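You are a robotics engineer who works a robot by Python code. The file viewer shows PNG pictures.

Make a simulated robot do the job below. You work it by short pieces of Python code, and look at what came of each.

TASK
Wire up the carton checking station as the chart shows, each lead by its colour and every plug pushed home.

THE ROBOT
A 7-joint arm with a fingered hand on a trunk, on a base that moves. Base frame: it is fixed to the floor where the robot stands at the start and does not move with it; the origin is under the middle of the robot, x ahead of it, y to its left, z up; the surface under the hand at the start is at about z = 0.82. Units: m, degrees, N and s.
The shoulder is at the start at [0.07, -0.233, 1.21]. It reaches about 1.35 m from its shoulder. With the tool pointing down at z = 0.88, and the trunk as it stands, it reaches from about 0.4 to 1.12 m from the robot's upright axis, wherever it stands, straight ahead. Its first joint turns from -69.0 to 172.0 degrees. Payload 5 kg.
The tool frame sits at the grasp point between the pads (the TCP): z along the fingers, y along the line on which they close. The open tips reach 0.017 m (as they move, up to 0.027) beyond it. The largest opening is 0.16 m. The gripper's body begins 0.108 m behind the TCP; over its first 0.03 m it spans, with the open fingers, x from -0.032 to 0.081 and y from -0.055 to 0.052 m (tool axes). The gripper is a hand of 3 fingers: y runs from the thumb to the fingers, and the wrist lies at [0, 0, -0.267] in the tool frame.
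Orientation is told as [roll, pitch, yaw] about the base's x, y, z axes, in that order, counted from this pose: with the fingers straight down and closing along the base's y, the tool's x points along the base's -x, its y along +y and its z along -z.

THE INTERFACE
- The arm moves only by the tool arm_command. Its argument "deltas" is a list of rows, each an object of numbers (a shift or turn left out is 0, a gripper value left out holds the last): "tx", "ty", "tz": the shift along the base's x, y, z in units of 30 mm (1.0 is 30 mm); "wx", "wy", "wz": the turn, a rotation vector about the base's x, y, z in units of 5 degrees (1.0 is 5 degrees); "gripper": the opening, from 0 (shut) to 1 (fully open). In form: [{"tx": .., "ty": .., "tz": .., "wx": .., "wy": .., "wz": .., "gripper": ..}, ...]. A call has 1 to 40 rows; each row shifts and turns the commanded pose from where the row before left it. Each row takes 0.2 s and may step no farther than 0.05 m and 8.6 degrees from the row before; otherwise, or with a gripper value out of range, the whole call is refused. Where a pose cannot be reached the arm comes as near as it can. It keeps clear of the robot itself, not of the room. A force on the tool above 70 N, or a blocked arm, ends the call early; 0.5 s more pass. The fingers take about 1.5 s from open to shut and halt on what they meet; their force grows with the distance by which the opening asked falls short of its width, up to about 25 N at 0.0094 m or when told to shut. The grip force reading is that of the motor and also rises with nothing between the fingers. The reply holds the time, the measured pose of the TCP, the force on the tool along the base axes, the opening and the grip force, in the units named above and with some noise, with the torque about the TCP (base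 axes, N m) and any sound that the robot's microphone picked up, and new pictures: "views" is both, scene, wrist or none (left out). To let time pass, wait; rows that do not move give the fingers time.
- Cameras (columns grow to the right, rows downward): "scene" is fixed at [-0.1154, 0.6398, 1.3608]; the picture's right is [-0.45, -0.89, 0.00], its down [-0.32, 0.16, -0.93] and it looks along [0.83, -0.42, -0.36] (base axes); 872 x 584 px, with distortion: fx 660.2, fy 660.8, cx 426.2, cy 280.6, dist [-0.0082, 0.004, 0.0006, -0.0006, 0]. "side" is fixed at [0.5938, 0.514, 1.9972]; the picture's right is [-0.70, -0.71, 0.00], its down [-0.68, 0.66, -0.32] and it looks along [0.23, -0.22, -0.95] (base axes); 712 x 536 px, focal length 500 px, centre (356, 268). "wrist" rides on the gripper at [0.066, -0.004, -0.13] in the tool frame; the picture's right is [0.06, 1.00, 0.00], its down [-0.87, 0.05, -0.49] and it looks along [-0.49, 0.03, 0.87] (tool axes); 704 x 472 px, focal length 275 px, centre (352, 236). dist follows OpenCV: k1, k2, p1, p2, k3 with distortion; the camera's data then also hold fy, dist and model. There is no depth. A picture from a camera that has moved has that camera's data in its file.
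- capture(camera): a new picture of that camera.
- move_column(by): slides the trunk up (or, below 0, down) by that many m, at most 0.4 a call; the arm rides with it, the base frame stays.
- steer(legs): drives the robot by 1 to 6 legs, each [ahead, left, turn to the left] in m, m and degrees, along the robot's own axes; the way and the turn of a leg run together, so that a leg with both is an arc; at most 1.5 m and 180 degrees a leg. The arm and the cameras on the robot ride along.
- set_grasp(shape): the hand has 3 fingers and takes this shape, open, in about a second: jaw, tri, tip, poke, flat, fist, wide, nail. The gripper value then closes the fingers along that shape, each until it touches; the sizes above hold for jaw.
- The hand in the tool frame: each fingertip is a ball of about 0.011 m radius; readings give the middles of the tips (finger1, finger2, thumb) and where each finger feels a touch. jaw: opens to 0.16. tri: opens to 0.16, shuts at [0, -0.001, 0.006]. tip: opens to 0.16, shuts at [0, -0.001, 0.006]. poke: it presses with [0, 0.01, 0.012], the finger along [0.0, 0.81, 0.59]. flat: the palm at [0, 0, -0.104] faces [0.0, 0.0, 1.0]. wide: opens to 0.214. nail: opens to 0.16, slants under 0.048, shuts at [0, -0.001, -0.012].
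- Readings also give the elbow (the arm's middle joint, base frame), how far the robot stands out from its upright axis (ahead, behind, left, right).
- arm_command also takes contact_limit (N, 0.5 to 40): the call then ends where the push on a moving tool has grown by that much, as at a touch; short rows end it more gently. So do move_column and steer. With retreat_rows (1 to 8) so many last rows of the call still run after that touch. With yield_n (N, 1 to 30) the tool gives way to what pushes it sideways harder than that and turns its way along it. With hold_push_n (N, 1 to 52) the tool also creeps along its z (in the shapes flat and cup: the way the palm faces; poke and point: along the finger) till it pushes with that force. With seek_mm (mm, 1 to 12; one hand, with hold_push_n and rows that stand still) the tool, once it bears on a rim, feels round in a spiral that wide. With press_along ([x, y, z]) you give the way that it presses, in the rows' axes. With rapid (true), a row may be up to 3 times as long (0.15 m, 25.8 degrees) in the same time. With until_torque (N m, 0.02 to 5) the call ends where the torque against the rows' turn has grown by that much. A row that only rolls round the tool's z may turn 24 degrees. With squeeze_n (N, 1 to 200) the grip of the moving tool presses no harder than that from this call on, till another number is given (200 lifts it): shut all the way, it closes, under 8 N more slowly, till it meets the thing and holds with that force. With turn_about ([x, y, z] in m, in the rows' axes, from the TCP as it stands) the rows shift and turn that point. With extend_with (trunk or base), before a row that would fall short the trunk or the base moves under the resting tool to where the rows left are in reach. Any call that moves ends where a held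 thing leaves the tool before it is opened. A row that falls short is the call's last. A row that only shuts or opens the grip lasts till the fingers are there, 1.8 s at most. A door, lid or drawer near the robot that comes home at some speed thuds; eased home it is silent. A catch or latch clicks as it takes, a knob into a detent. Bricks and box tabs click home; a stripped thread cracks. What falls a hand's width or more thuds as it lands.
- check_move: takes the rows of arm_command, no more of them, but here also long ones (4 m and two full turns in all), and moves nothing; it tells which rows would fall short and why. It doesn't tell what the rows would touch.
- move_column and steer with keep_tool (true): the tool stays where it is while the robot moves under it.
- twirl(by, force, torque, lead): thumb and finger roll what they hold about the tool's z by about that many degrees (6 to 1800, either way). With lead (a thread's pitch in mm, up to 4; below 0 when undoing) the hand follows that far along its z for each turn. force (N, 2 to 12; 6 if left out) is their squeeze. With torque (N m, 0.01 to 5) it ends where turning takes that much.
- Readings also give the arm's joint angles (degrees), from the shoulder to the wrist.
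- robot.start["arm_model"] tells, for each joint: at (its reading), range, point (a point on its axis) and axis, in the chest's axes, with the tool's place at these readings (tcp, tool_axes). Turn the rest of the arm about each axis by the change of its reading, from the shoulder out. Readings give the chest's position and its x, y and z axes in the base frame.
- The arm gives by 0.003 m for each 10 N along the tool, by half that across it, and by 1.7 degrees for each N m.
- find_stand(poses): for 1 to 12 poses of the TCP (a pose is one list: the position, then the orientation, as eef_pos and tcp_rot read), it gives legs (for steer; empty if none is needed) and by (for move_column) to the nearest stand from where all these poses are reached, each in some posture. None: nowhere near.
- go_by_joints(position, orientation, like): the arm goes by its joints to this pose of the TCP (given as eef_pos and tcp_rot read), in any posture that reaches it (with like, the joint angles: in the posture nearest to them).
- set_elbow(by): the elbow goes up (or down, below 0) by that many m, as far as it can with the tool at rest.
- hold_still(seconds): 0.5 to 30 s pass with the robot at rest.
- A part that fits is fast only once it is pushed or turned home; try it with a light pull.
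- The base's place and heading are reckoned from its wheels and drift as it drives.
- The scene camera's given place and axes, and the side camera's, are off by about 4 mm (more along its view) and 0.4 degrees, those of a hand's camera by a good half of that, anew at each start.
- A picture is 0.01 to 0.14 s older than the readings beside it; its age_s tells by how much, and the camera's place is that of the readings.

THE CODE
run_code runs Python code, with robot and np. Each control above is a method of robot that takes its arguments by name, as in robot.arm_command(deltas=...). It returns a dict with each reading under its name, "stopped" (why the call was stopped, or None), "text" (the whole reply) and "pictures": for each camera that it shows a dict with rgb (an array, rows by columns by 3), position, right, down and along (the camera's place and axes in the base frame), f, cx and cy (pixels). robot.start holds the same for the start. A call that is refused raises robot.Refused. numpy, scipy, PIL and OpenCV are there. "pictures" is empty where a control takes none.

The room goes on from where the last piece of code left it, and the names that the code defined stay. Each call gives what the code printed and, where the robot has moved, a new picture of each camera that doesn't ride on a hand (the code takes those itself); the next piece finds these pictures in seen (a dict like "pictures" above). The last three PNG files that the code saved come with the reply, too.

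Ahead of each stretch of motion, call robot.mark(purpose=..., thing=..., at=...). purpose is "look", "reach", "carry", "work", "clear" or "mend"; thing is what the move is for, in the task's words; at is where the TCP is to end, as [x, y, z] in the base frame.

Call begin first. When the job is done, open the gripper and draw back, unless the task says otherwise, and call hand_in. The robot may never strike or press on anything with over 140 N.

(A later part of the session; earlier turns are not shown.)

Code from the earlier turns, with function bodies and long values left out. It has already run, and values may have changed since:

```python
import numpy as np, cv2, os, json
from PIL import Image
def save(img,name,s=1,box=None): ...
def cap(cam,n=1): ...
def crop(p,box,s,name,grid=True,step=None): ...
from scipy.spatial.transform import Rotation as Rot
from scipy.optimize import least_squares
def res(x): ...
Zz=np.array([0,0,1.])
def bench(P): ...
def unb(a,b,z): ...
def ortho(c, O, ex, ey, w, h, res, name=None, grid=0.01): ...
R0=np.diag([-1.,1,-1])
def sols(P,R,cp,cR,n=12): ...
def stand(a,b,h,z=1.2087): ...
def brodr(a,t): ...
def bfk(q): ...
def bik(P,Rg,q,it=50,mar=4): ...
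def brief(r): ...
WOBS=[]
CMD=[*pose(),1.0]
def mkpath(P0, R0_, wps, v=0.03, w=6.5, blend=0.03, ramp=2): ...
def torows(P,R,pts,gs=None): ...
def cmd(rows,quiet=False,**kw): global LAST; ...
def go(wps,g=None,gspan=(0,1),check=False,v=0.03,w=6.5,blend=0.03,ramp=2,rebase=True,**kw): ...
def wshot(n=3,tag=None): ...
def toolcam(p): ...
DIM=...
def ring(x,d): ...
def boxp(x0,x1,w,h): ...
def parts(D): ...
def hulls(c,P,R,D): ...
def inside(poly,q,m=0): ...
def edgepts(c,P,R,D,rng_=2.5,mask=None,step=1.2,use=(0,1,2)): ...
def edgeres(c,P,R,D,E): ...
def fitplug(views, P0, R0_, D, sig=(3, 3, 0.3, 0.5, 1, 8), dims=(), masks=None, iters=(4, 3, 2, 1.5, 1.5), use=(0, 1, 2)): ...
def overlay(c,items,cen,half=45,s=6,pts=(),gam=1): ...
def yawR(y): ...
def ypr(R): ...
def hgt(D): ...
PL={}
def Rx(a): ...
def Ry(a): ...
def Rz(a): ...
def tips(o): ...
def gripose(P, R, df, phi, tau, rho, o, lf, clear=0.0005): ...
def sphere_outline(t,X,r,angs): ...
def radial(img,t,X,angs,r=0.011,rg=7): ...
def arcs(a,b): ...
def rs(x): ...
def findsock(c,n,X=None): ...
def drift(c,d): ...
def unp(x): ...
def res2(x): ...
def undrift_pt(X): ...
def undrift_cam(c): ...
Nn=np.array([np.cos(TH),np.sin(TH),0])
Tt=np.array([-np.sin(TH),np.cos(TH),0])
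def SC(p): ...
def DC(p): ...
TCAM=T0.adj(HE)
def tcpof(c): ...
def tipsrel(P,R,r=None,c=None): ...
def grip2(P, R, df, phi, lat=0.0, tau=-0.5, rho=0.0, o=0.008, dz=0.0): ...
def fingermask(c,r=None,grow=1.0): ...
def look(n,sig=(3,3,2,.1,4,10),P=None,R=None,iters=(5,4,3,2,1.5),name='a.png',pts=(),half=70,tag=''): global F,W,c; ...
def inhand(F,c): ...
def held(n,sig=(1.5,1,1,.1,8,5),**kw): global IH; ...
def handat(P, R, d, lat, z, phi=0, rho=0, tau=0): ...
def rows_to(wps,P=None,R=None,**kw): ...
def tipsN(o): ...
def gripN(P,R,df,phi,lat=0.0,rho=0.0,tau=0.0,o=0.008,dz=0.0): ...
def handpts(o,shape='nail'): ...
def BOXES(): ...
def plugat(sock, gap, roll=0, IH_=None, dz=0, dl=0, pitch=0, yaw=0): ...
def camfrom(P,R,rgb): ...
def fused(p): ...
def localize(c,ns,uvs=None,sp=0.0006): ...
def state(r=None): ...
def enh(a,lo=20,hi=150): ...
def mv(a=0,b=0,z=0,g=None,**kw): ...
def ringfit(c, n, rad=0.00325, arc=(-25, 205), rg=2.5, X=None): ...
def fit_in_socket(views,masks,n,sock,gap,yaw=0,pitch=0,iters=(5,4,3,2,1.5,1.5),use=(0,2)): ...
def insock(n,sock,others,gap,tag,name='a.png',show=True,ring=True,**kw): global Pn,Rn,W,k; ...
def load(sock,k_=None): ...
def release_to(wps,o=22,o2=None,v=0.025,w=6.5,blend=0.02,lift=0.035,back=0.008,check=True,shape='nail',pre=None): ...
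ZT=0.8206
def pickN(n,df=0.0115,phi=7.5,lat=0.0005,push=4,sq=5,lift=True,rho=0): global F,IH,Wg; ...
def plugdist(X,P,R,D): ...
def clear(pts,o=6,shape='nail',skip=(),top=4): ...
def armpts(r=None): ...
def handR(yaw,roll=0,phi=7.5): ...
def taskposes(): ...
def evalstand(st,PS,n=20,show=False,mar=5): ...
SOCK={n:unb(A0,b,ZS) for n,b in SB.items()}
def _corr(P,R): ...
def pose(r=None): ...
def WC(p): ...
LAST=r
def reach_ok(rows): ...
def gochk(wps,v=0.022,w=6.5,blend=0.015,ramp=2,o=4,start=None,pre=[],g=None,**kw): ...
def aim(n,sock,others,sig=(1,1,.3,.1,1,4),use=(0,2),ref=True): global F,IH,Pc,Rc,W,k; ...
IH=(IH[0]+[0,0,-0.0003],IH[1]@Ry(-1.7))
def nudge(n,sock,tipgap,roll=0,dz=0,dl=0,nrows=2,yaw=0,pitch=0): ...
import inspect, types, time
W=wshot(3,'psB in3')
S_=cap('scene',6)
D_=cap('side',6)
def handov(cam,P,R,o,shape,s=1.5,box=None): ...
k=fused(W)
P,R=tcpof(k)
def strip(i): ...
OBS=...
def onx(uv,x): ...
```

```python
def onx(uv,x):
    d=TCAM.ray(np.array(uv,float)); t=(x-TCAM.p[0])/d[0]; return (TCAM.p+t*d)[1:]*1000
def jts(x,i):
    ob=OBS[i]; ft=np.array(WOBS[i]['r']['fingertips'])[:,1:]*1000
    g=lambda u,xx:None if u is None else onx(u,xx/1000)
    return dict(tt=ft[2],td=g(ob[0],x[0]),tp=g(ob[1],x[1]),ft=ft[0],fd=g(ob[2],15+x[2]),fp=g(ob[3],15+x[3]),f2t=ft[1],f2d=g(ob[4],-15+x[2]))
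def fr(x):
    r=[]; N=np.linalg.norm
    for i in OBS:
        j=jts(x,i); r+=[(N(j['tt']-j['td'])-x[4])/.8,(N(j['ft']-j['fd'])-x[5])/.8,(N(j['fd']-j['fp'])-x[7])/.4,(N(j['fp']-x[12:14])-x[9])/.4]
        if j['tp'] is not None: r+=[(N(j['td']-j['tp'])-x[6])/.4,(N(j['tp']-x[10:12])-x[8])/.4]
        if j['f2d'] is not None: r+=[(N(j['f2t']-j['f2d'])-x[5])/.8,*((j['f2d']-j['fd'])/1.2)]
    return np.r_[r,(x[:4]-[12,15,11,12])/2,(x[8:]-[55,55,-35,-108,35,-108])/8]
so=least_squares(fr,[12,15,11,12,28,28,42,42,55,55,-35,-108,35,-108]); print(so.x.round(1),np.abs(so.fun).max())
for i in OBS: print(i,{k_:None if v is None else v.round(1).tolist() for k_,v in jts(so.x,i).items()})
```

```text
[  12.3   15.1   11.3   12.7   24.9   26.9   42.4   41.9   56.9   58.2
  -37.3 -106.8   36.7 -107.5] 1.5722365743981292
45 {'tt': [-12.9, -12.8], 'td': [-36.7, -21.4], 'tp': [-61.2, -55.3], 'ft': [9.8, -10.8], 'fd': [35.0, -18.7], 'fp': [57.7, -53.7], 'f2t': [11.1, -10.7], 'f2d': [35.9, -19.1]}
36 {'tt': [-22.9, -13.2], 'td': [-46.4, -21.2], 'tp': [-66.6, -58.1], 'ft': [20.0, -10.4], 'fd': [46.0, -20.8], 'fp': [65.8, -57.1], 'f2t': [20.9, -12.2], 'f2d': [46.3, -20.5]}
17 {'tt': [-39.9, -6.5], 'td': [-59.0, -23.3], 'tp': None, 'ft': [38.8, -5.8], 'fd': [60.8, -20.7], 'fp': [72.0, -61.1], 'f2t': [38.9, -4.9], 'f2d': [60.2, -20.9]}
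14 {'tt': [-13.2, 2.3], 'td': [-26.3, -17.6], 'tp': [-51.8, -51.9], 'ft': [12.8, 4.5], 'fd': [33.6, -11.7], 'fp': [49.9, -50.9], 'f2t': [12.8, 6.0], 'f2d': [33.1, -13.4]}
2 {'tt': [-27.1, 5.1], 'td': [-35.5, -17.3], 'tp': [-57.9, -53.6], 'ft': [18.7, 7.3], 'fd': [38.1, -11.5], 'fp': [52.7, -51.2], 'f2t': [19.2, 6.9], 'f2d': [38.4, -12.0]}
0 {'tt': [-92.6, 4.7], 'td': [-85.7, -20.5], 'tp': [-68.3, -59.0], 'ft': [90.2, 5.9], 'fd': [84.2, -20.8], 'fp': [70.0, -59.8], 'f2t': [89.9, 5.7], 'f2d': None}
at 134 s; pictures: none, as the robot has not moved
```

```python
for nm_,a_,b_,x_ in (('td',(231.5,216),(292.5,214),12.3),('fd',(416,188),(470,194),26.3),('tp',(88.5,270),(197.5,252),12),('fp',(511.5,228),(605,244),27.7)):
    print(nm_,np.linalg.norm(onx(a_,x_/1000)-onx(b_,x_/1000))/2)
def chain(o,shape,th):
    if shape=='nail':
        os_=[0,21,32,56,100,160]; z=np.interp(o,os_,[-13,-13.2,-13.5,-6.5,5,4.7] if th else [-11.5,-11.8,-12.3,-5.5,6,6]); an=np.interp(o,os_,[70,71,70,49,5,-15] if th else [72,70,69,54,15,-13])
    else:
        z=5 if th else 6; an=np.interp(o,[0,30,160],[35,21,-15] if th else [51,41,-13])
    L3,L2,L1,M=(24.9,42.4,56.9,np.array([37.3,-106.8])) if th else (26.9,41.9,58.2,np.array([36.7,-107.5]))
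    t=np.array([(12 if th else 11)+o/2,z]); d=t+L3*np.array([np.sin(np.radians(an)),-np.cos(np.radians(an))])
    v=d-M; L=min(np.linalg.norm(v),L1+L2-1e-3); u=v/np.linalg.norm(v); a=(L1**2-L2**2+L**2)/(2*L); p=M+a*u+np.sqrt(max(L1**2-a*a,0))*np.array([u[1],-u[0]])
    rr=(11.5,12.3,14,16) if th else (10.5,11,12.5,14); s=-1 if th else 1
    return [(s*q[0],q[1],r_) for q,r_ in zip((t,d,p,M),rr)]
def handpts(o,shape='nail'):
    S=[]; f,t=chain(o,shape,0),chain(o,shape,1)
    for x,ch,nm in((15,f,'f1'),(-15,f,'f2'),(0,t,'th')):
        for i in range(3):
            for u in np.linspace(0,1,7)[:-1]: v=np.array(ch[i])*(1-u)+np.array(ch[i+1])*u; S.append((x,*v,nm+'.%.2f'%(i+u)))
    S+=[(0,20,-135,35,'palm'),(0,-20,-135,35,'palm'),(66,-4,-135,22,'cam'),(0,0,-200,40,'neck'),(0,0,-267,55,'wrist')]
    return np.array([s[:4] for s in S],float)/1000,[s[4] for s in S]
for o,sh in((1,'nail'),(21,'nail'),(56,'nail'),(3,'jaw'),(16,'jaw'),(160,'jaw')): print(o,sh,np.round(chain(o,sh,0),1).tolist()[:3],np.round(chain(o,sh,1),1).tolist()[:3])
P,R=tcpof(k); print(bench(P).round(4),clear([(P,R)],o=1),clear([(P,R)],o=12),clear([(P+Tt*.002,R)],o=12))
# yellow and black plugs from the fixed cameras
sc,dc=SC(S_),DC(D_)
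for n in('yelA','yelB'): print(n,bench(PL[n][0]).round(4),ypr(PL[n][1]).round(1))
ortho(dc,unb(.82,.08,ZT+.004),-Tt,-Nn,.3,.3,.0004,'a.png',grid=.02); ortho(sc,unb(.82,.08,ZT+.004),-Tt,-Nn,.3,.3,.0004,'b.png',grid=.02)
```

```text
td 11.852347265266614
fd 10.366894391542415
tp 13.38519290936894
fp 11.575084155685989
1 nail [[11.5, -11.5, 10.5], [37.1, -19.9, 11.0], [60.7, -54.5, 12.5]] [[-12.5, -13.0, 11.5], [-35.9, -21.5, 12.3], [-61.5, -55.3, 14.0]]
21 nail [[21.5, -11.8, 10.5], [46.8, -21.0, 11.0], [66.9, -57.8, 12.5]] [[-22.5, -13.2, 11.5], [-46.0, -21.3, 12.3], [-66.9, -58.2, 14.0]]
56 nail [[39.0, -5.5, 10.5], [60.8, -21.3, 11.0], [72.4, -61.6, 12.5]] [[-40.0, -6.5, 11.5], [-58.8, -22.8, 12.3], [-73.2, -62.7, 14.0]]
3 jaw [[12.5, 6.0, 10.5], [33.1, -11.3, 11.0], [48.1, -50.4, 12.5]] [[-13.5, 5.0, 11.5], [-27.3, -15.7, 12.3], [-50.2, -51.4, 14.0]]
16 jaw [[19.0, 6.0, 10.5], [38.2, -12.8, 11.0], [53.6, -51.8, 12.5]] [[-20.0, 5.0, 11.5], [-31.5, -17.1, 12.3], [-54.6, -52.6, 14.0]]
160 jaw [[91.0, 6.0, 10.5], [84.9, -20.2, 11.0], [68.5, -58.7, 12.5]] [[-92.0, 5.0, 11.5], [-85.6, -19.1, 12.3], [-64.9, -57.0, 14.0]]
[0.9422 0.5125 0.8456] {'@psB': (-3.3, 'th.0.00'), 'ps': (2.4, 'f2.0.00'), 'pr': (3.5, 'th.2.67'), '@prP': (13.3, 'th.1.00')} {'@psB': (1.7, 'th.0.00'), 'ps': (3.1, 'f2.0.00'), 'pr': (3.4, 'th.2.67'), '@prP': (9.1, 'th.1.00')} {'@psB': (-0.1, 'th.0.00'), 'ps': (3.1, 'f2.0.00'), 'pr': (3.4, 'th.2.67'), '@prP': (10.7, 'th.1.00')}
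yelA [0.8944 0.0957 0.8275] [72.1  0.   0. ]
yelB [0.8632 0.1071 0.8275] [87.1  0.   0. ]
at 134 s; pictures: a.png, b.png
```

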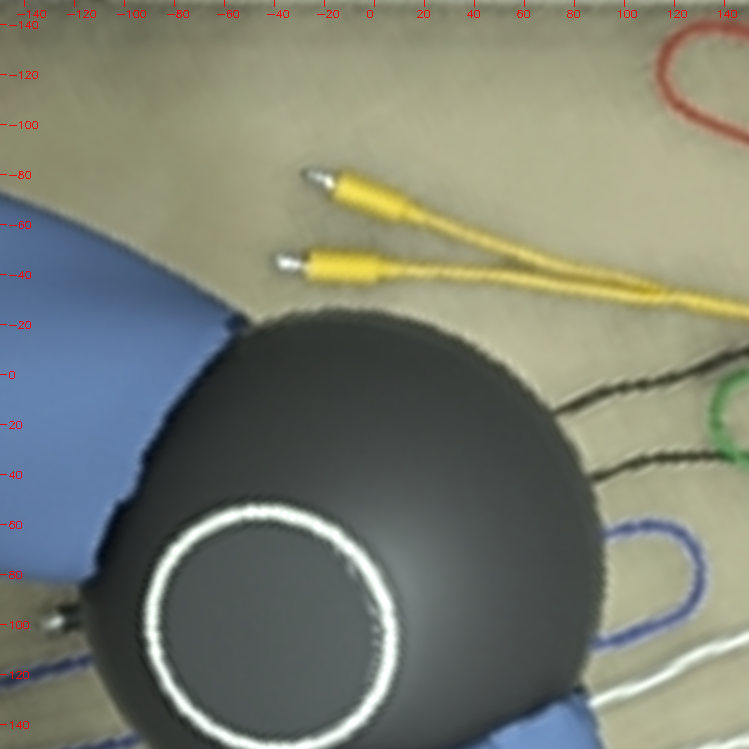

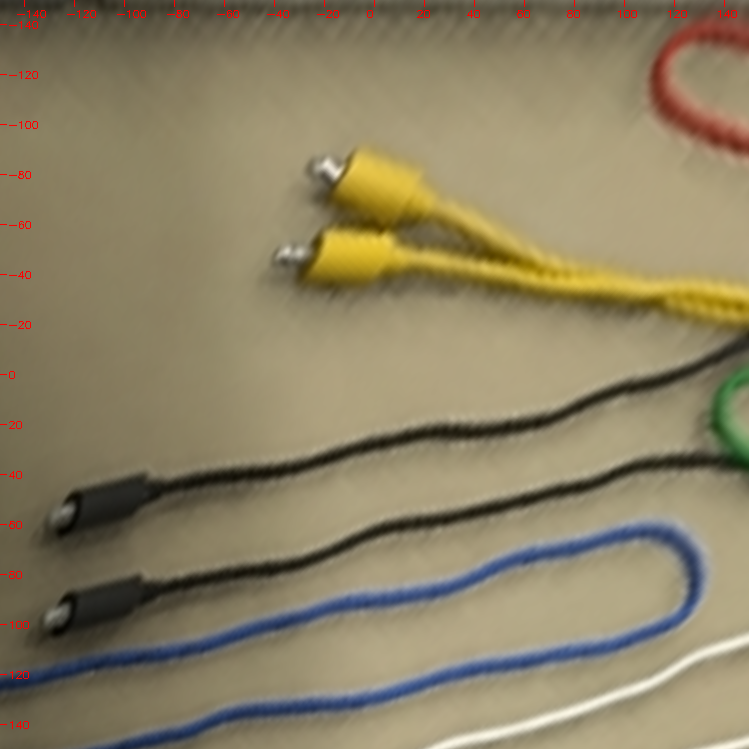

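```python
def thumbat(X,R,o,shape='nail'):
    t=chain(o,shape,1)[0]; return X-R@np.array([0,t[0],t[1]])/1000
def fingat(X,R,o,x=0.0,shape='nail'):
    t=chain(o,shape,0)[0]; return X-R@np.array([x*1000,t[0],t[1]])/1000
def leave(wps,o=16,o2=None,unload=3.0,side=0,lift=0.035,back=0.008,v=0.028,shape='nail',at=None,thing='',gs0=3,run=True,w=7):
    P,R=pose(); CMD[0],CMD[1]=P,R
    P1=P-Nn*unload/1000+Tt*side/1000
    pts=mkpath(P1,R,[(P1+[0,0,lift]-back*Nn,R)]+wps,v=v,w=w,blend=0.02); n=len(pts); gs=[None]*n
    if o2 is not None:
        for i in range(gs0,n): gs[i]=(o+(o2-o)*min(1,(i-gs0+1)/max(1,n-gs0-3)))/160
    print(n,'rows'); 
    worst={}
    for i,p_ in enumerate(pts[2:],2):
        for k_,v_ in clear([p_],o=(gs[i] or o/160)*160,shape=shape).items():
            if k_ not in worst or v_[0]<worst[k_][0]: worst[k_]=v_+(i,)
    print(dict(sorted(worst.items(),key=lambda kv:kv[1][0])[:5]))
    r0=[mv(-unload,0,0),mv(0,side,0,g=o)] if side else [mv(-unload,0,0),dict(gripper=o/160)]
    rows=torows(P1,R,pts,gs)
    if not reach_ok(r0+rows): raise RuntimeError('reach')
    if not run: return
    robot.mark(purpose='clear',thing='the plug just pushed home',at=pts[2][0].tolist())
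    cmd(r0,quiet=True,squeeze_n=5); state()
    robot.mark(purpose='reach',thing=thing,at=wps[-1][0].tolist())
    return cmd(rows)
Rs=handR(84,roll=4,phi=0); Xg=unb(.8785,.099,ZT+.0145)
Ph=thumbat(Xg+[0,0,.022],Rs,80); print(bench(Ph))
print(clear([(thumbat(Xg,Rs,80),Rs)],o=80,top=6))
leave([(unb(.86,.33,.91),handR(35)),(Ph+[0,0,.02],Rs),(Ph,Rs)],o=16,o2=80,run=False)
```

```text
[0.82689507 0.1044239  0.86050062]
{'yelB': (-0.6, 'th.0.00'), 'yelA': (-0.1, 'th.0.00'), 'table': (3.0, 'th.0.00'), 'blaA': (34.3, 'f2.0.00'), 'ctl': (50.1, 'th.2.00'), 'blaB': (52.8, 'f2.0.50')}
20 rows
{'yelB': (15.5, 'th.0.00', 19), 'yelA': (15.7, 'th.0.00', 19), 'pr': (17.5, 'th.2.00', 2), 'ps': (21.7, 'f2.0.00', 2), 'table': (25.0, 'th.0.00', 19)}
at 134 s; pictures: scene, side
```

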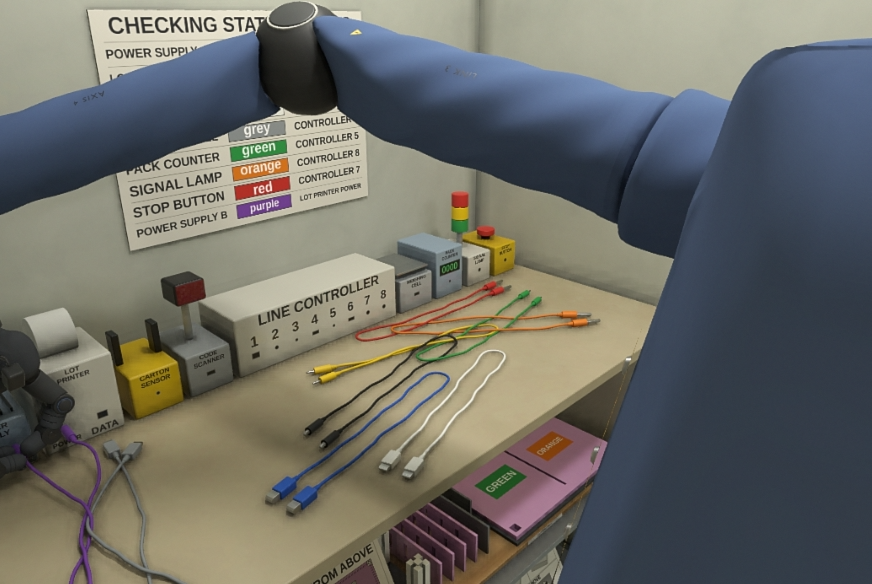

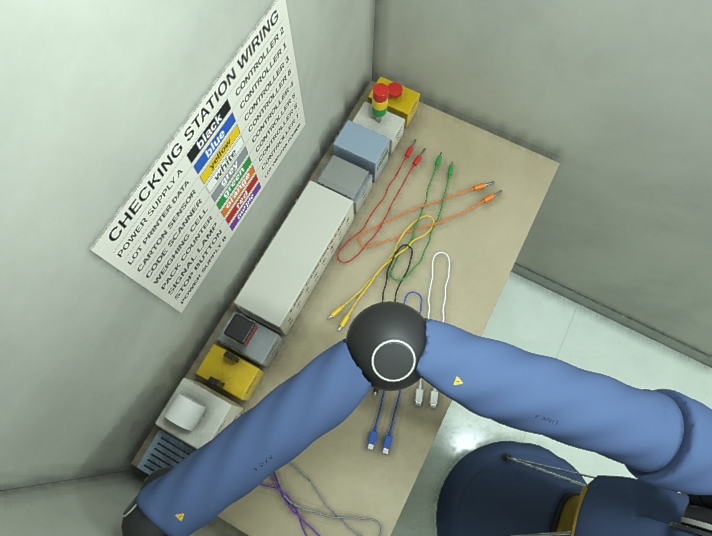

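```python
src=inspect.getsource(leave).replace("P1=P-Nn*unload/1000+Tt*side/1000","P1=P-Nn*(unload+0.15*min(0,bench(np.array(LAST['wrist_force'],float))[0]))/1000+Tt*side/1000")
exec(src)
r=leave([(unb(.86,.33,.91),handR(35)),(Ph+[0,0,.02],Rs),(Ph,Rs)],o=16,o2=80,thing='yellow plugs')
print(LAST['fingertips'])
W=wshot(3,'hover yel'); c=WC(W); save(W['rgb'],'w.png',1.5)
out=[]
for n in('yelA','yelB'):
    F=fitplug([c],*PL[n],DIM['yel'],sig=(4,4,.3,.1,.5,6),masks=[fingermask(c)],iters=(6,4,3,2,1.5)); print(n,bench(F['P']).round(4),ypr(F['R']).round(1),F['n'],F['med']); out.append((F['P'],F['R'],F['D']))
Image.fromarray(np.hstack([overlay(c,[],out[1][0]-out[1][1][:,0]*.01,70,5),overlay(c,out,out[1][0]-out[1][1][:,0]*.01,70,5)])).save('a.png')
```

```text
20 rows
{'pr': (15.1, 'th.2.00', 2), 'yelB': (15.5, 'th.0.00', 19), 'yelA': (15.7, 'th.0.00', 19), 'ps': (19.3, 'f2.0.00', 2), 'table': (25.0, 'th.0.00', 19)}
   F bench [ 0.1 -0.6  0. ] mean None touch None | []
t 139.3 pos [0.7598, 0.347, 0.8603] rot [4.5, 0.0, 101.5] F [-0.6, 0.0, 1.0] open 0.0797 grip 0.0 stop None
   err mm [ 3.8 -3.1 -0.2] deg [-0.1  0.5 -0.3] q [117.5, 44.8, -128.5, 109.0, -67.8, 16.1, -15.2] elb [ 0.62 -0.23  1.38]
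[[0.0146, 0.0509, 0.0065], [-0.015, 0.0495, 0.0052], [0.0, -0.0518, 0.0047]]
yelA [0.8941 0.0982 0.8274] [69.7 -0.1  0. ] [83] 0.5313062247947606
yelB [0.8625 0.1085 0.8274] [87.2 -0.1 -0. ] [143] 0.42296995259270664
at 139 s; pictures: scene, side, w.png, a.png
```

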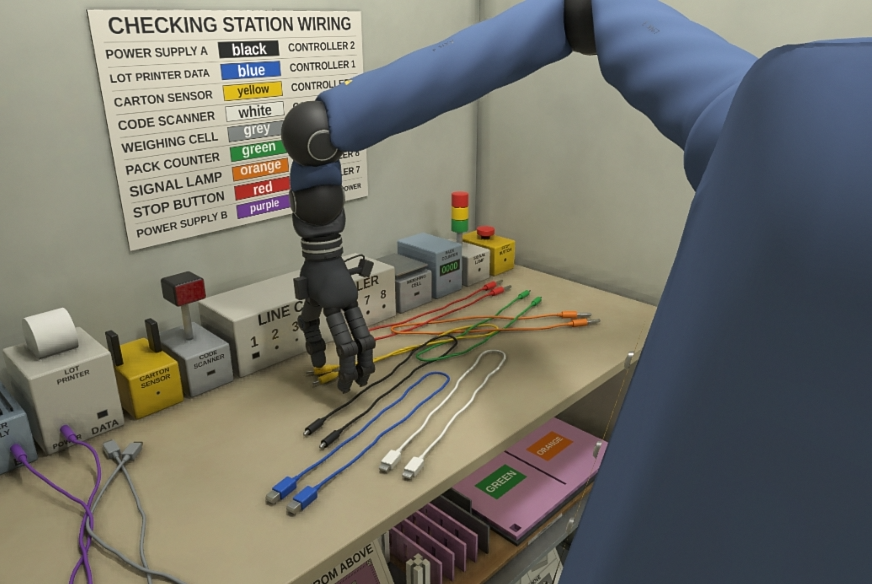

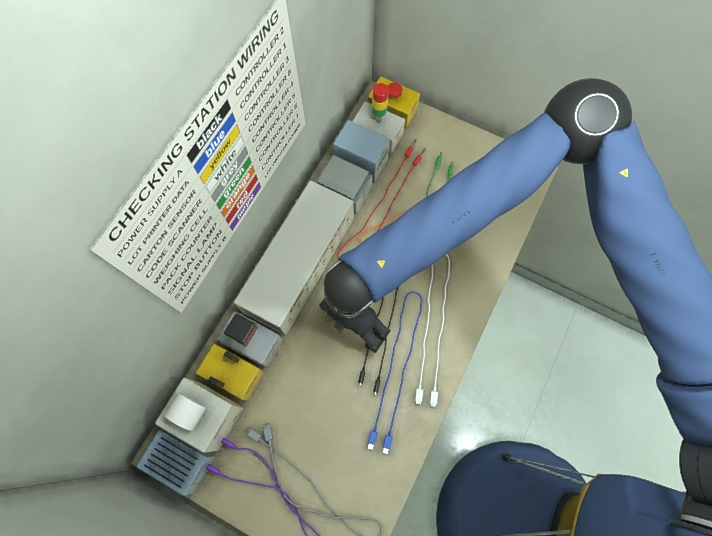

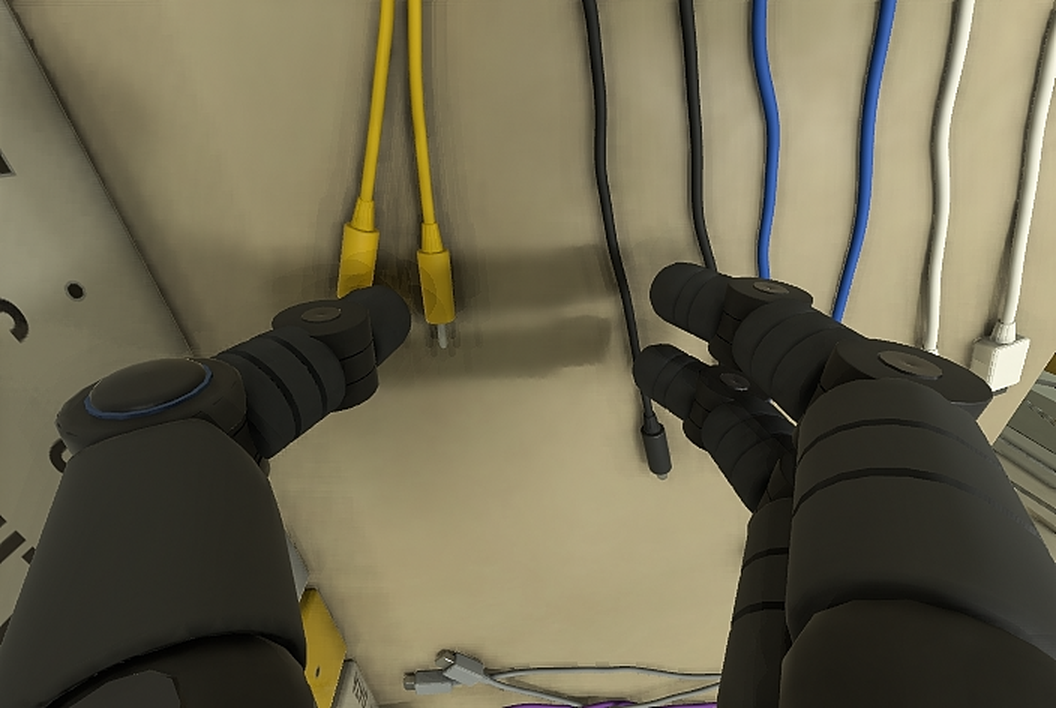

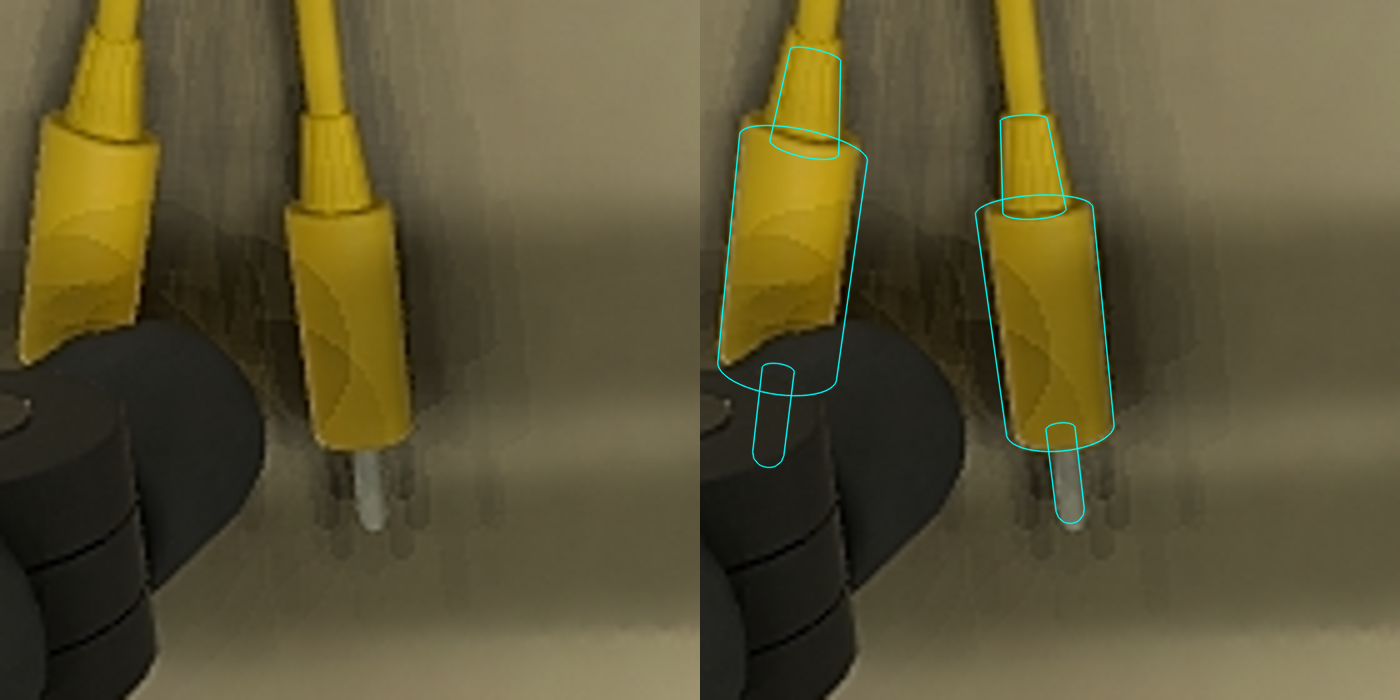

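```python
src=inspect.getsource(chain).replace("os_=[0,21,32,56,100,160]","os_=[0,21,32,56,78,160]").replace("[70,71,70,49,5,-15]","[70,71,70,49,12,-15]").replace("[72,70,69,54,15,-13]","[72,70,69,54,24,-13]"); exec(src)
k=fused(W); D=dict(DIM['yel']); D['w']=.0118
P0=np.r_[out[1][0][:2],ZT+.0059]
F=fitplug([k],P0,out[1][1],D,sig=(3,3,.1,.1,.3,3),dims=('w','L','pl','pw','b0','b1'),masks=[fingermask(k)],iters=(3,2,1.5,1.5)); print({a:round(b*1000,2) for a,b in F['D'].items() if a!='k'},F['med'])
DIM['yel']=dict(DIM['pur'],pl=.014,pw=.0035)
out=[]
for n,P0 in(('yelA',unb(.8941,.0968,ZT+.0059)),('yelB',unb(.8625,.1085,ZT+.0059))):
    F=fitplug([k],P0,PL[n][1],DIM['yel'],sig=(2,2,.1,.1,.5,4),masks=[fingermask(k)],iters=(4,3,2,1.5)); print(n,bench(F['P']).round(4),ypr(F['R']).round(1),F['n'],F['med']); out.append((F['P'],F['R'],F['D'])); PL[n]=(F['P'],F['R'])
Image.fromarray(np.hstack([overlay(k,out,out[1][0]-out[1][1][:,0]*.01,60,6)])).save('a.png')
print(bench(tcpof(k)[0]), (np.array(LAST['fingertips'])@tcpof(k)[1].T+tcpof(k)[0]).dot(np.c_[Nn,Tt,Zz]).round(4))
# check the two purple plugs from the scene camera
S_=cap('scene',4); sc=SC(S_); X=(SOCK['psB']+SOCK['prP'])/2-Nn*.02
Image.fromarray(np.hstack([overlay(sc,[],X,45,7),overlay(sc,[(SOCK['psB'],yawR(0),DIM['pur']),(SOCK['prP'],yawR(0),DIM['pur'])],X,45,7)])).save('b.png')
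D_=cap('side',4); ortho(DC(D_),unb(.78,.38,ZT+.004),-Tt,-Nn,.46,.46,.0005,'c.png',grid=.02)
```

```text
{'L': np.float64(26.31), 'w': np.float64(11.93), 'pl': np.float64(13.8), 'pw': np.float64(2.95), 'bl': 10.0, 'b0': np.float64(7.89), 'b1': np.float64(5.95)} 0.12541925862722703
yelA [0.8935 0.096  0.8265] [69.2  0.1 -0. ] [87] 0.2072031829449733
yelB [0.8618 0.1085 0.8265] [86.7  0.2 -0. ] [144] 0.21519832205482026
[0.82851628 0.10164619 0.860879  ] [[0.776  0.0928 0.8583]
 [0.7807 0.122  0.8595]
 [0.8795 0.096  0.8522]]
at 139 s; pictures: a.png, b.png, c.png
```

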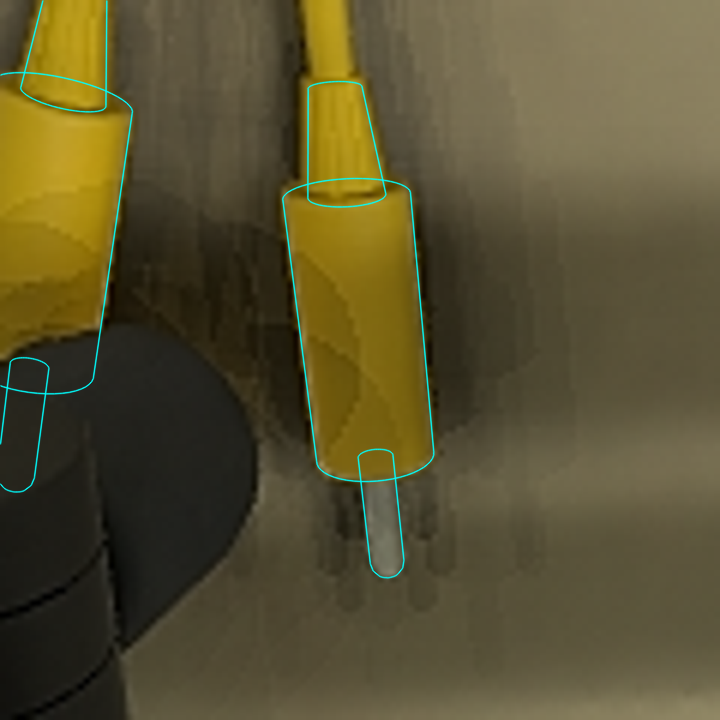

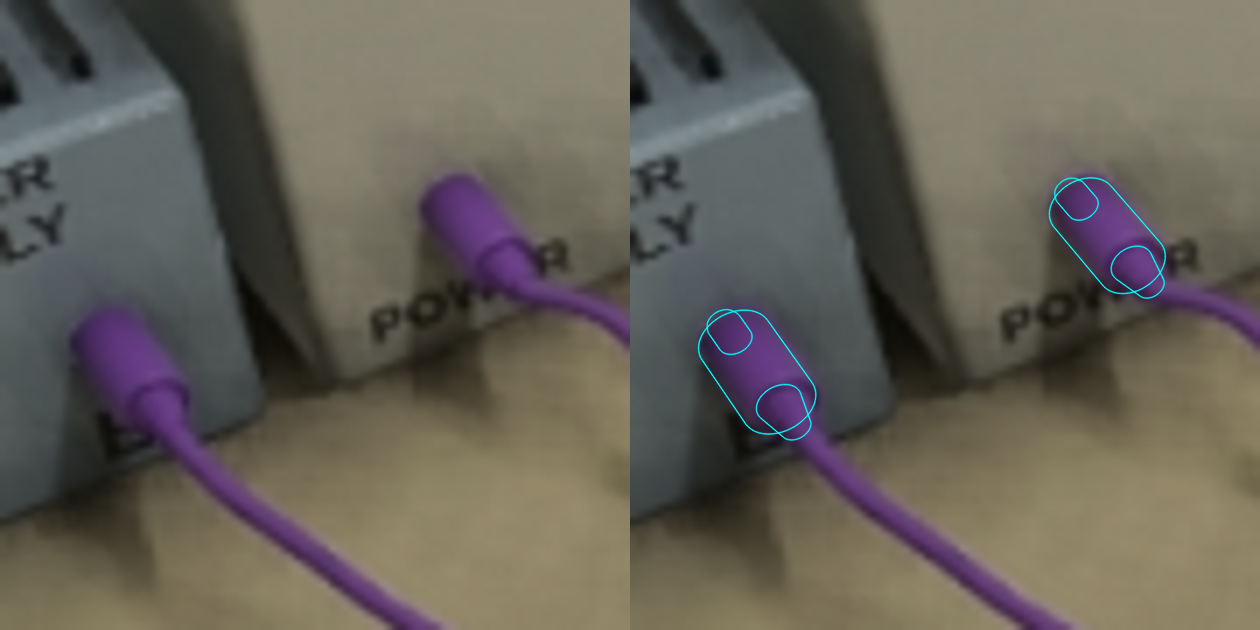

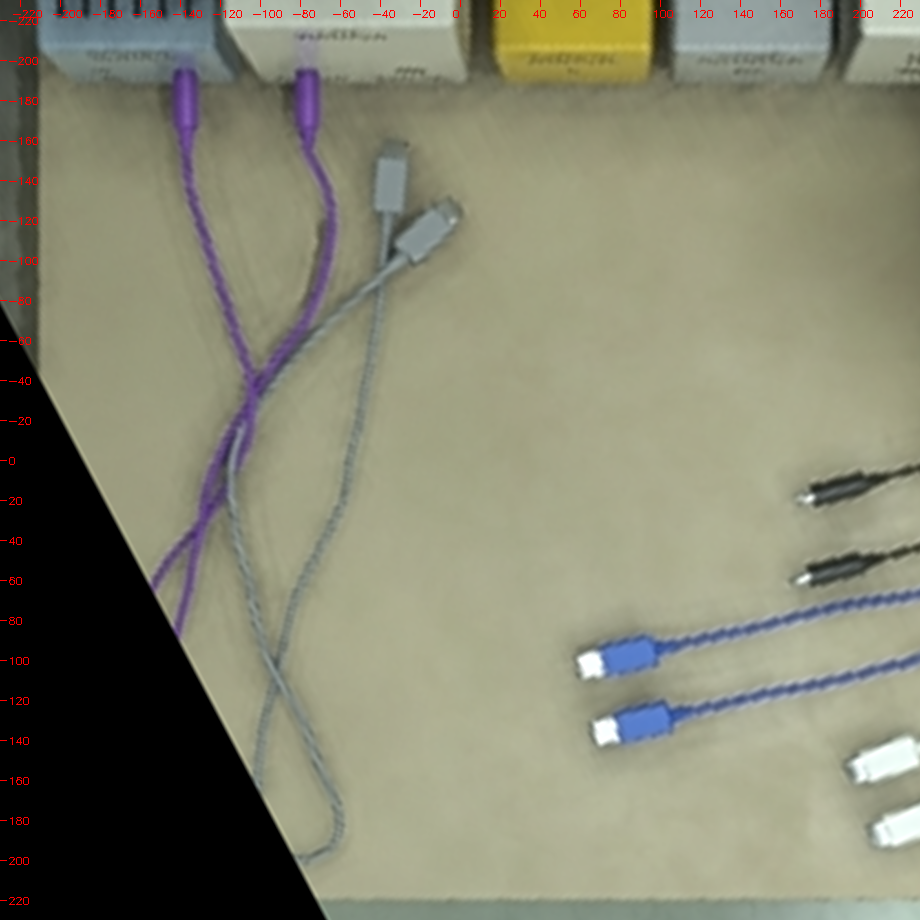

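```python
DIM['yel']=dict(k='r',L=.0263,w=.0119,pl=.014,pw=.0035,bl=.01,b0=.0078,b1=.0058)
P,R=tcpof(k); CMD[0],CMD[1]=P,R
th=np.array(LAST['fingertips'][2]); X1=unb(.8768,.0955,ZT+.0145); X2=unb(.835,.086,ZT+.0135)
P1,P2=X1-Rs@th,X2-Rs@th
robot.mark(purpose='work',thing='slide the second yellow plug clear of the first',at=P2.tolist())
rows=rows_to([(P1+[0,0,.006],Rs),(P1,Rs),(P2,Rs)],P,R,v=.008,blend=.002,ramp=1)
r=cmd(rows); state()
Pg,Rg=gripN(*PL['yelA'],.0115,7.5,lat=.0005); Ph=Pg+[0,0,.018]
print('grip clear',clear([(Pg,Rg)],o=20,skip=('yelA','yelB','table')))
pts=mkpath(CMD[0],CMD[1],[(P2+[0,0,.008]+Nn*.012,Rs),(Ph+[0,0,.012]-Nn*.015,Rg),(Ph,Rg)],v=.022,blend=.01,ramp=1)
gs=[g/160 for g in np.interp(np.arange(len(pts)),[-1,2],[80,20])]
robot.mark(purpose='reach',thing='first yellow plug',at=Ph.tolist())
rows=torows(CMD[0],CMD[1],pts,gs); print(len(rows))
if reach_ok(rows): r=cmd(rows); state()
F=look('yelA',sig=(3,3,.3,.1,.5,8)); save(W['rgb'],'w.png',1.5)
```

```text
t 141.5 pos [0.7219, 0.3249, 0.8421] rot [3.2, -0.2, 101.9] F [1.1, 1.1, 4.9] open 0.0808 grip 0.0 stop None
   err mm [ 1.2  0.5 -0.3] deg [ 0.4 -0.7  0.1] q [114.9, 49.2, -125.3, 115.6, -69.6, 10.5, -13.0] elb [ 0.6  -0.26  1.35]
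   F bench [1.4 0.7 4.9] mean None touch [None, None, [0.0024, -0.0589, 0.0174]] | []
grip clear {'ctl': (4.6, 'th.2.00'), 'blaA': (82.3, 'f2.1.83'), 'blaB': (110.1, 'f2.2.00'), 'scan': (123.2, 'palm')}
7
t 143.5 pos [0.8236, 0.3384, 0.8349] rot [-0.2, 0.0, 94.7] F [0.6, -0.4, -0.6] open 0.0209 grip 0.0 stop None
   err mm [ 0.6  0.6 -1.3] deg [ 0.1 -0.2  0.2] q [112.9, 46.2, -125.9, 103.1, -68.1, 10.5, -14.4] elb [ 0.62 -0.24  1.35]
   F bench [ 0.4 -0.6 -0.6] mean None touch None | []
yelA [0.8938 0.0968 0.8268] ypr [69.3  0.2  0. ] med 0.24 [131] sd [0.24 0.06 0.28 0.1  0.49 0.21]
[[-43.1, 17.1, 21.2], [-13.7, 22.0, 21.8], [-22.5, -24.0, 22.7]]
at 143 s; pictures: scene, side, a.png, w.png
```

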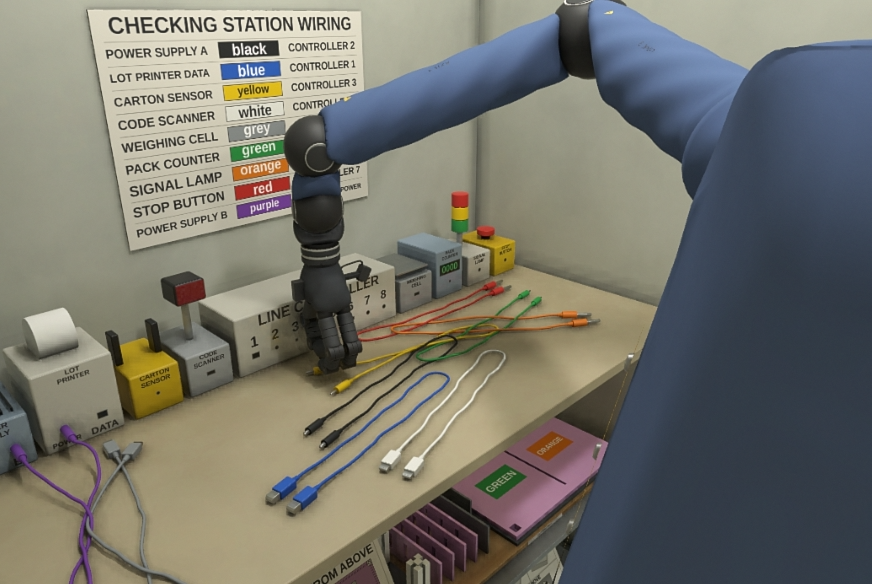

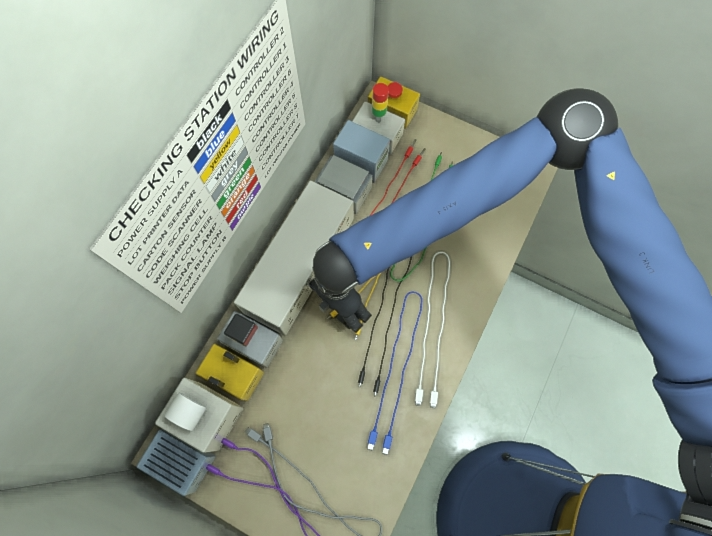

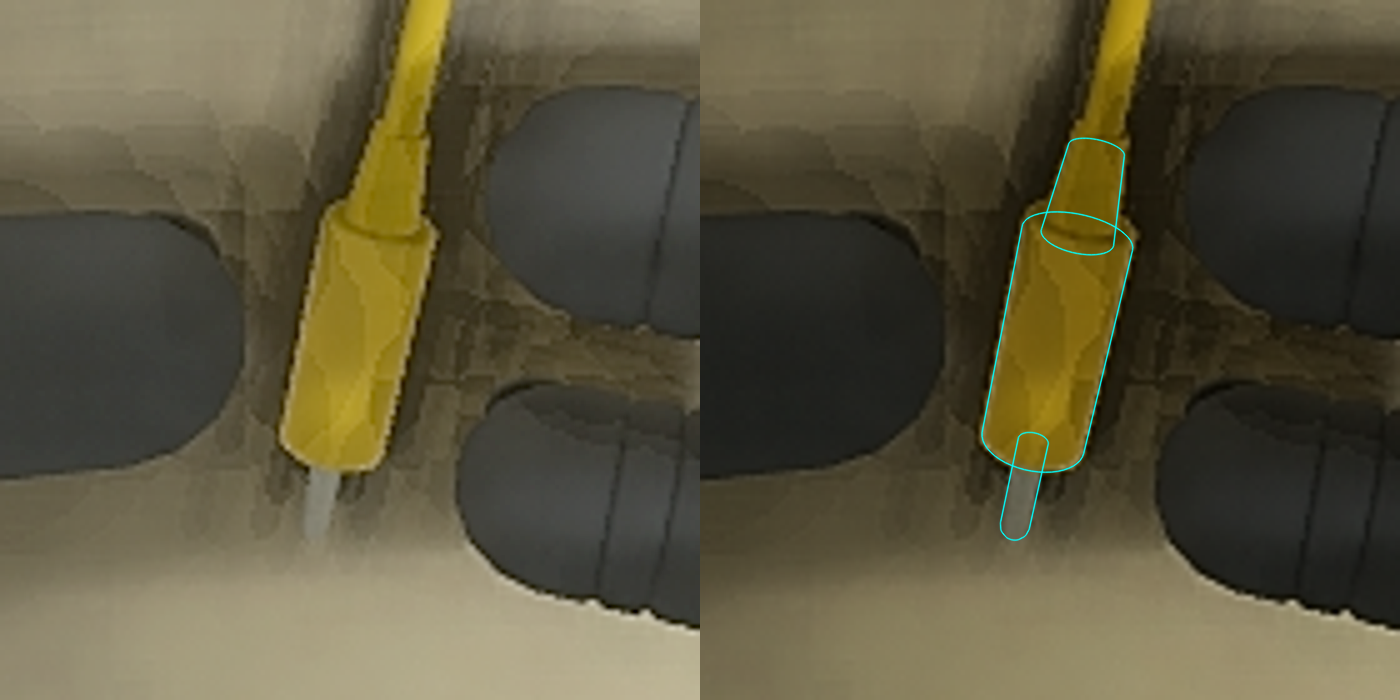

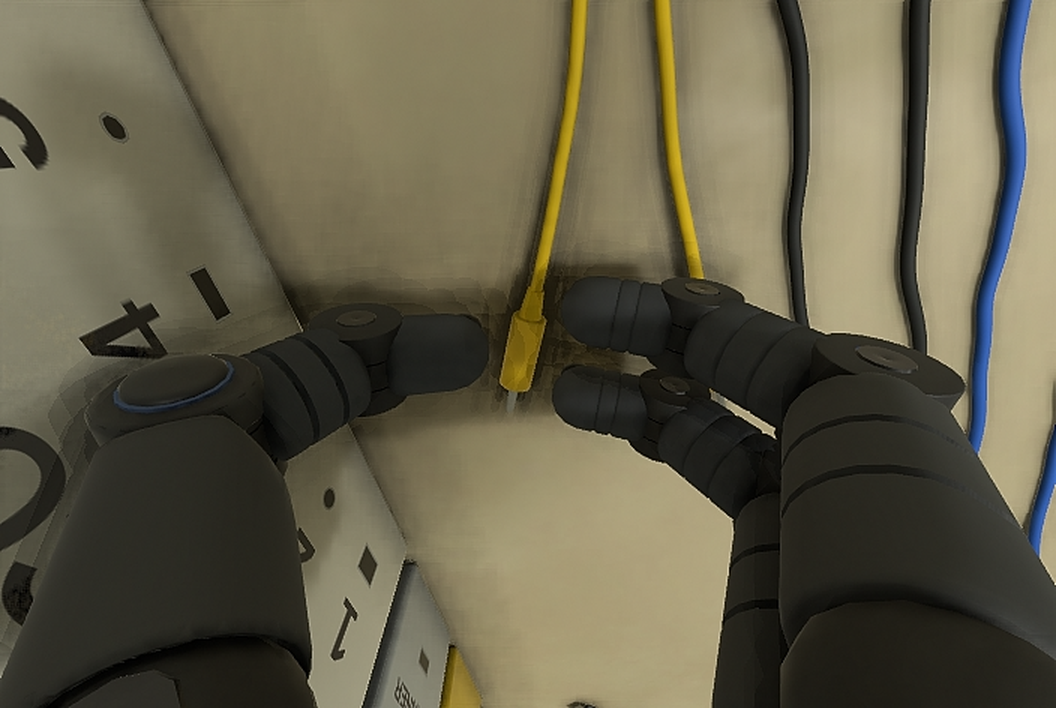

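```python
def remeasure(n,a,b,yaw,cams=('scene','side'),sig=(6,6,.1,.1,.5,12),iters=(5,4,3,2,1.5),name='a.png',extra=[],use=(0,2)):
    vs=[(SC if cm=='scene' else DC)(cap(cm,4)) for cm in cams]+extra; D=DIM[n[:3]]
    Fq=fitplug(vs,unb(a,b,ZT+hgt(D)/2),yawR(yaw),D,sig=sig,iters=iters,use=use); PL[n]=(Fq['P'],Fq['R'])
    print(n,bench(Fq['P']).round(4),ypr(Fq['R']).round(1),Fq['n'],round(Fq['med'],2))
    if name: Image.fromarray(np.hstack([overlay(v,[(Fq['P'],Fq['R'],D)],Fq['P']-Fq['R'][:,0]*.012,25,8) for v in vs])).save(name)
    return Fq
sc=SC(seen['scene']); print(bench(sc.onz(np.array([336,391.]),ZT+.006)),bench(sc.onz(np.array([349,381.]),ZT+.006)))
Fq=remeasure('yelB',.812,.103,108,cams=('scene',))
Pg,Rg=gripN(F['P'],F['R'],.0115,7.5,lat=.0005); print(clear([(Pg,Rg)],o=21,skip=('yelA','table')))
```

```text
[0.82085888 0.10914571 0.8266    ] [0.83054848 0.07560022 0.8266    ]
yelB [0.8238 0.0988 0.8266] [110.5  -0.   -0. ] [31] 0.47
{'yelB': (-2.2, 'f1.1.00'), 'ctl': (4.0, 'th.2.00'), 'blaA': (81.8, 'f2.1.83'), 'blaB': (109.7, 'f2.2.00')}
at 143 s; pictures: a.png
```

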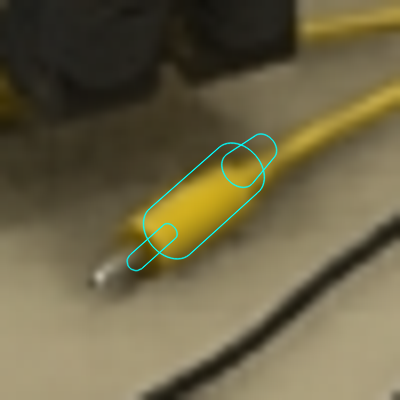

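```python
def pickN(n,df=0.0118,phi=7.5,lat=0.0005,push=4,sq=5,o=None,rho=0,thing=None):
    global IH,F,Wg
    k_=fused(W); Fk=fitplug([k_],np.r_[F['P'][:2],ZT+hgt(F['D'])/2],F['R'],F['D'],sig=(3,3,.2,.1,.1,5),masks=[fingermask(k_)],iters=(3,2,1.5)); PL[n]=(Fk['P'],Fk['R'])
    P,R=tcpof(k_); CMD[0],CMD[1]=P,R
    Pg,Rg=gripN(*PL[n],df,phi,lat=lat,rho=rho)
    robot.mark(purpose='reach',thing=thing or n,at=Pg.tolist())
    rows=rows_to([(Pg+[0,0,0.007],Rg),(Pg+[0,0,0.001],Rg)],P,R,v=0.007,w=3,ramp=1,blend=0.004)
    if o: rows[0]['gripper']=o/160
    r=cmd(rows,quiet=True)
    r=cmd([{},{}],hold_push_n=push,quiet=True); print('down',r['eef_pos'],r['wrist_force'],r.get('touch'))
    r=cmd([dict(gripper=0),{},{}],hold_push_n=push,squeeze_n=sq); state()
    F=look(n,sig=(3,3,.5,.1,1,10),name='b.png'); IH=inhand(F,c); print('in hand',(IH[0]*1000).round(1),Rot.from_matrix(R0@IH[1]).as_euler('ZYX',degrees=True).round(1))
    Wg=W
pickN('yelA',o=17.5,thing='first yellow plug')
```

```text
down [0.8245, 0.3381, 0.8193] [-0.9, -0.2, 3.8] [[0.0136, 0.0169, -0.0008], [-0.017, 0.0167, -0.0014], [-0.0005, -0.0191, -0.0014]]
t 146.2 pos [0.8238, 0.3379, 0.8182] rot [0.2, 0.5, 94.3] F [-0.5, -0.2, 3.0] open 0.0059 grip 5.1 stop None
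   err mm [ 0.2 -0.5 -1. ] deg [-0.3  0.2 -0.2] q [111.5, 45.7, -126.0, 102.3, -67.7, 10.0, -14.2] elb [ 0.63 -0.23  1.34]
   F bench [-0.5 -0.   3. ] mean [-0.51, 0.15, 3.54] touch [[0.0143, 0.0068, -0.0046], [-0.0153, 0.0073, -0.0067], [-0.0003, -0.0074, -0.0087]] | []
yelA [0.8945 0.0966 0.8269] ypr [72.2  0.4  0. ] med 0.25 [69] sd [0.4  0.08 0.47 0.1  0.93 0.24]
[[-40.1, 10.5, 3.6], [-9.9, 13.4, 3.3], [-22.5, -14.7, 6.1]]
in hand [-24.1  -2.3  -8.3] [-4.3  0.1 -0. ]
at 146 s; pictures: scene, side, b.png
```

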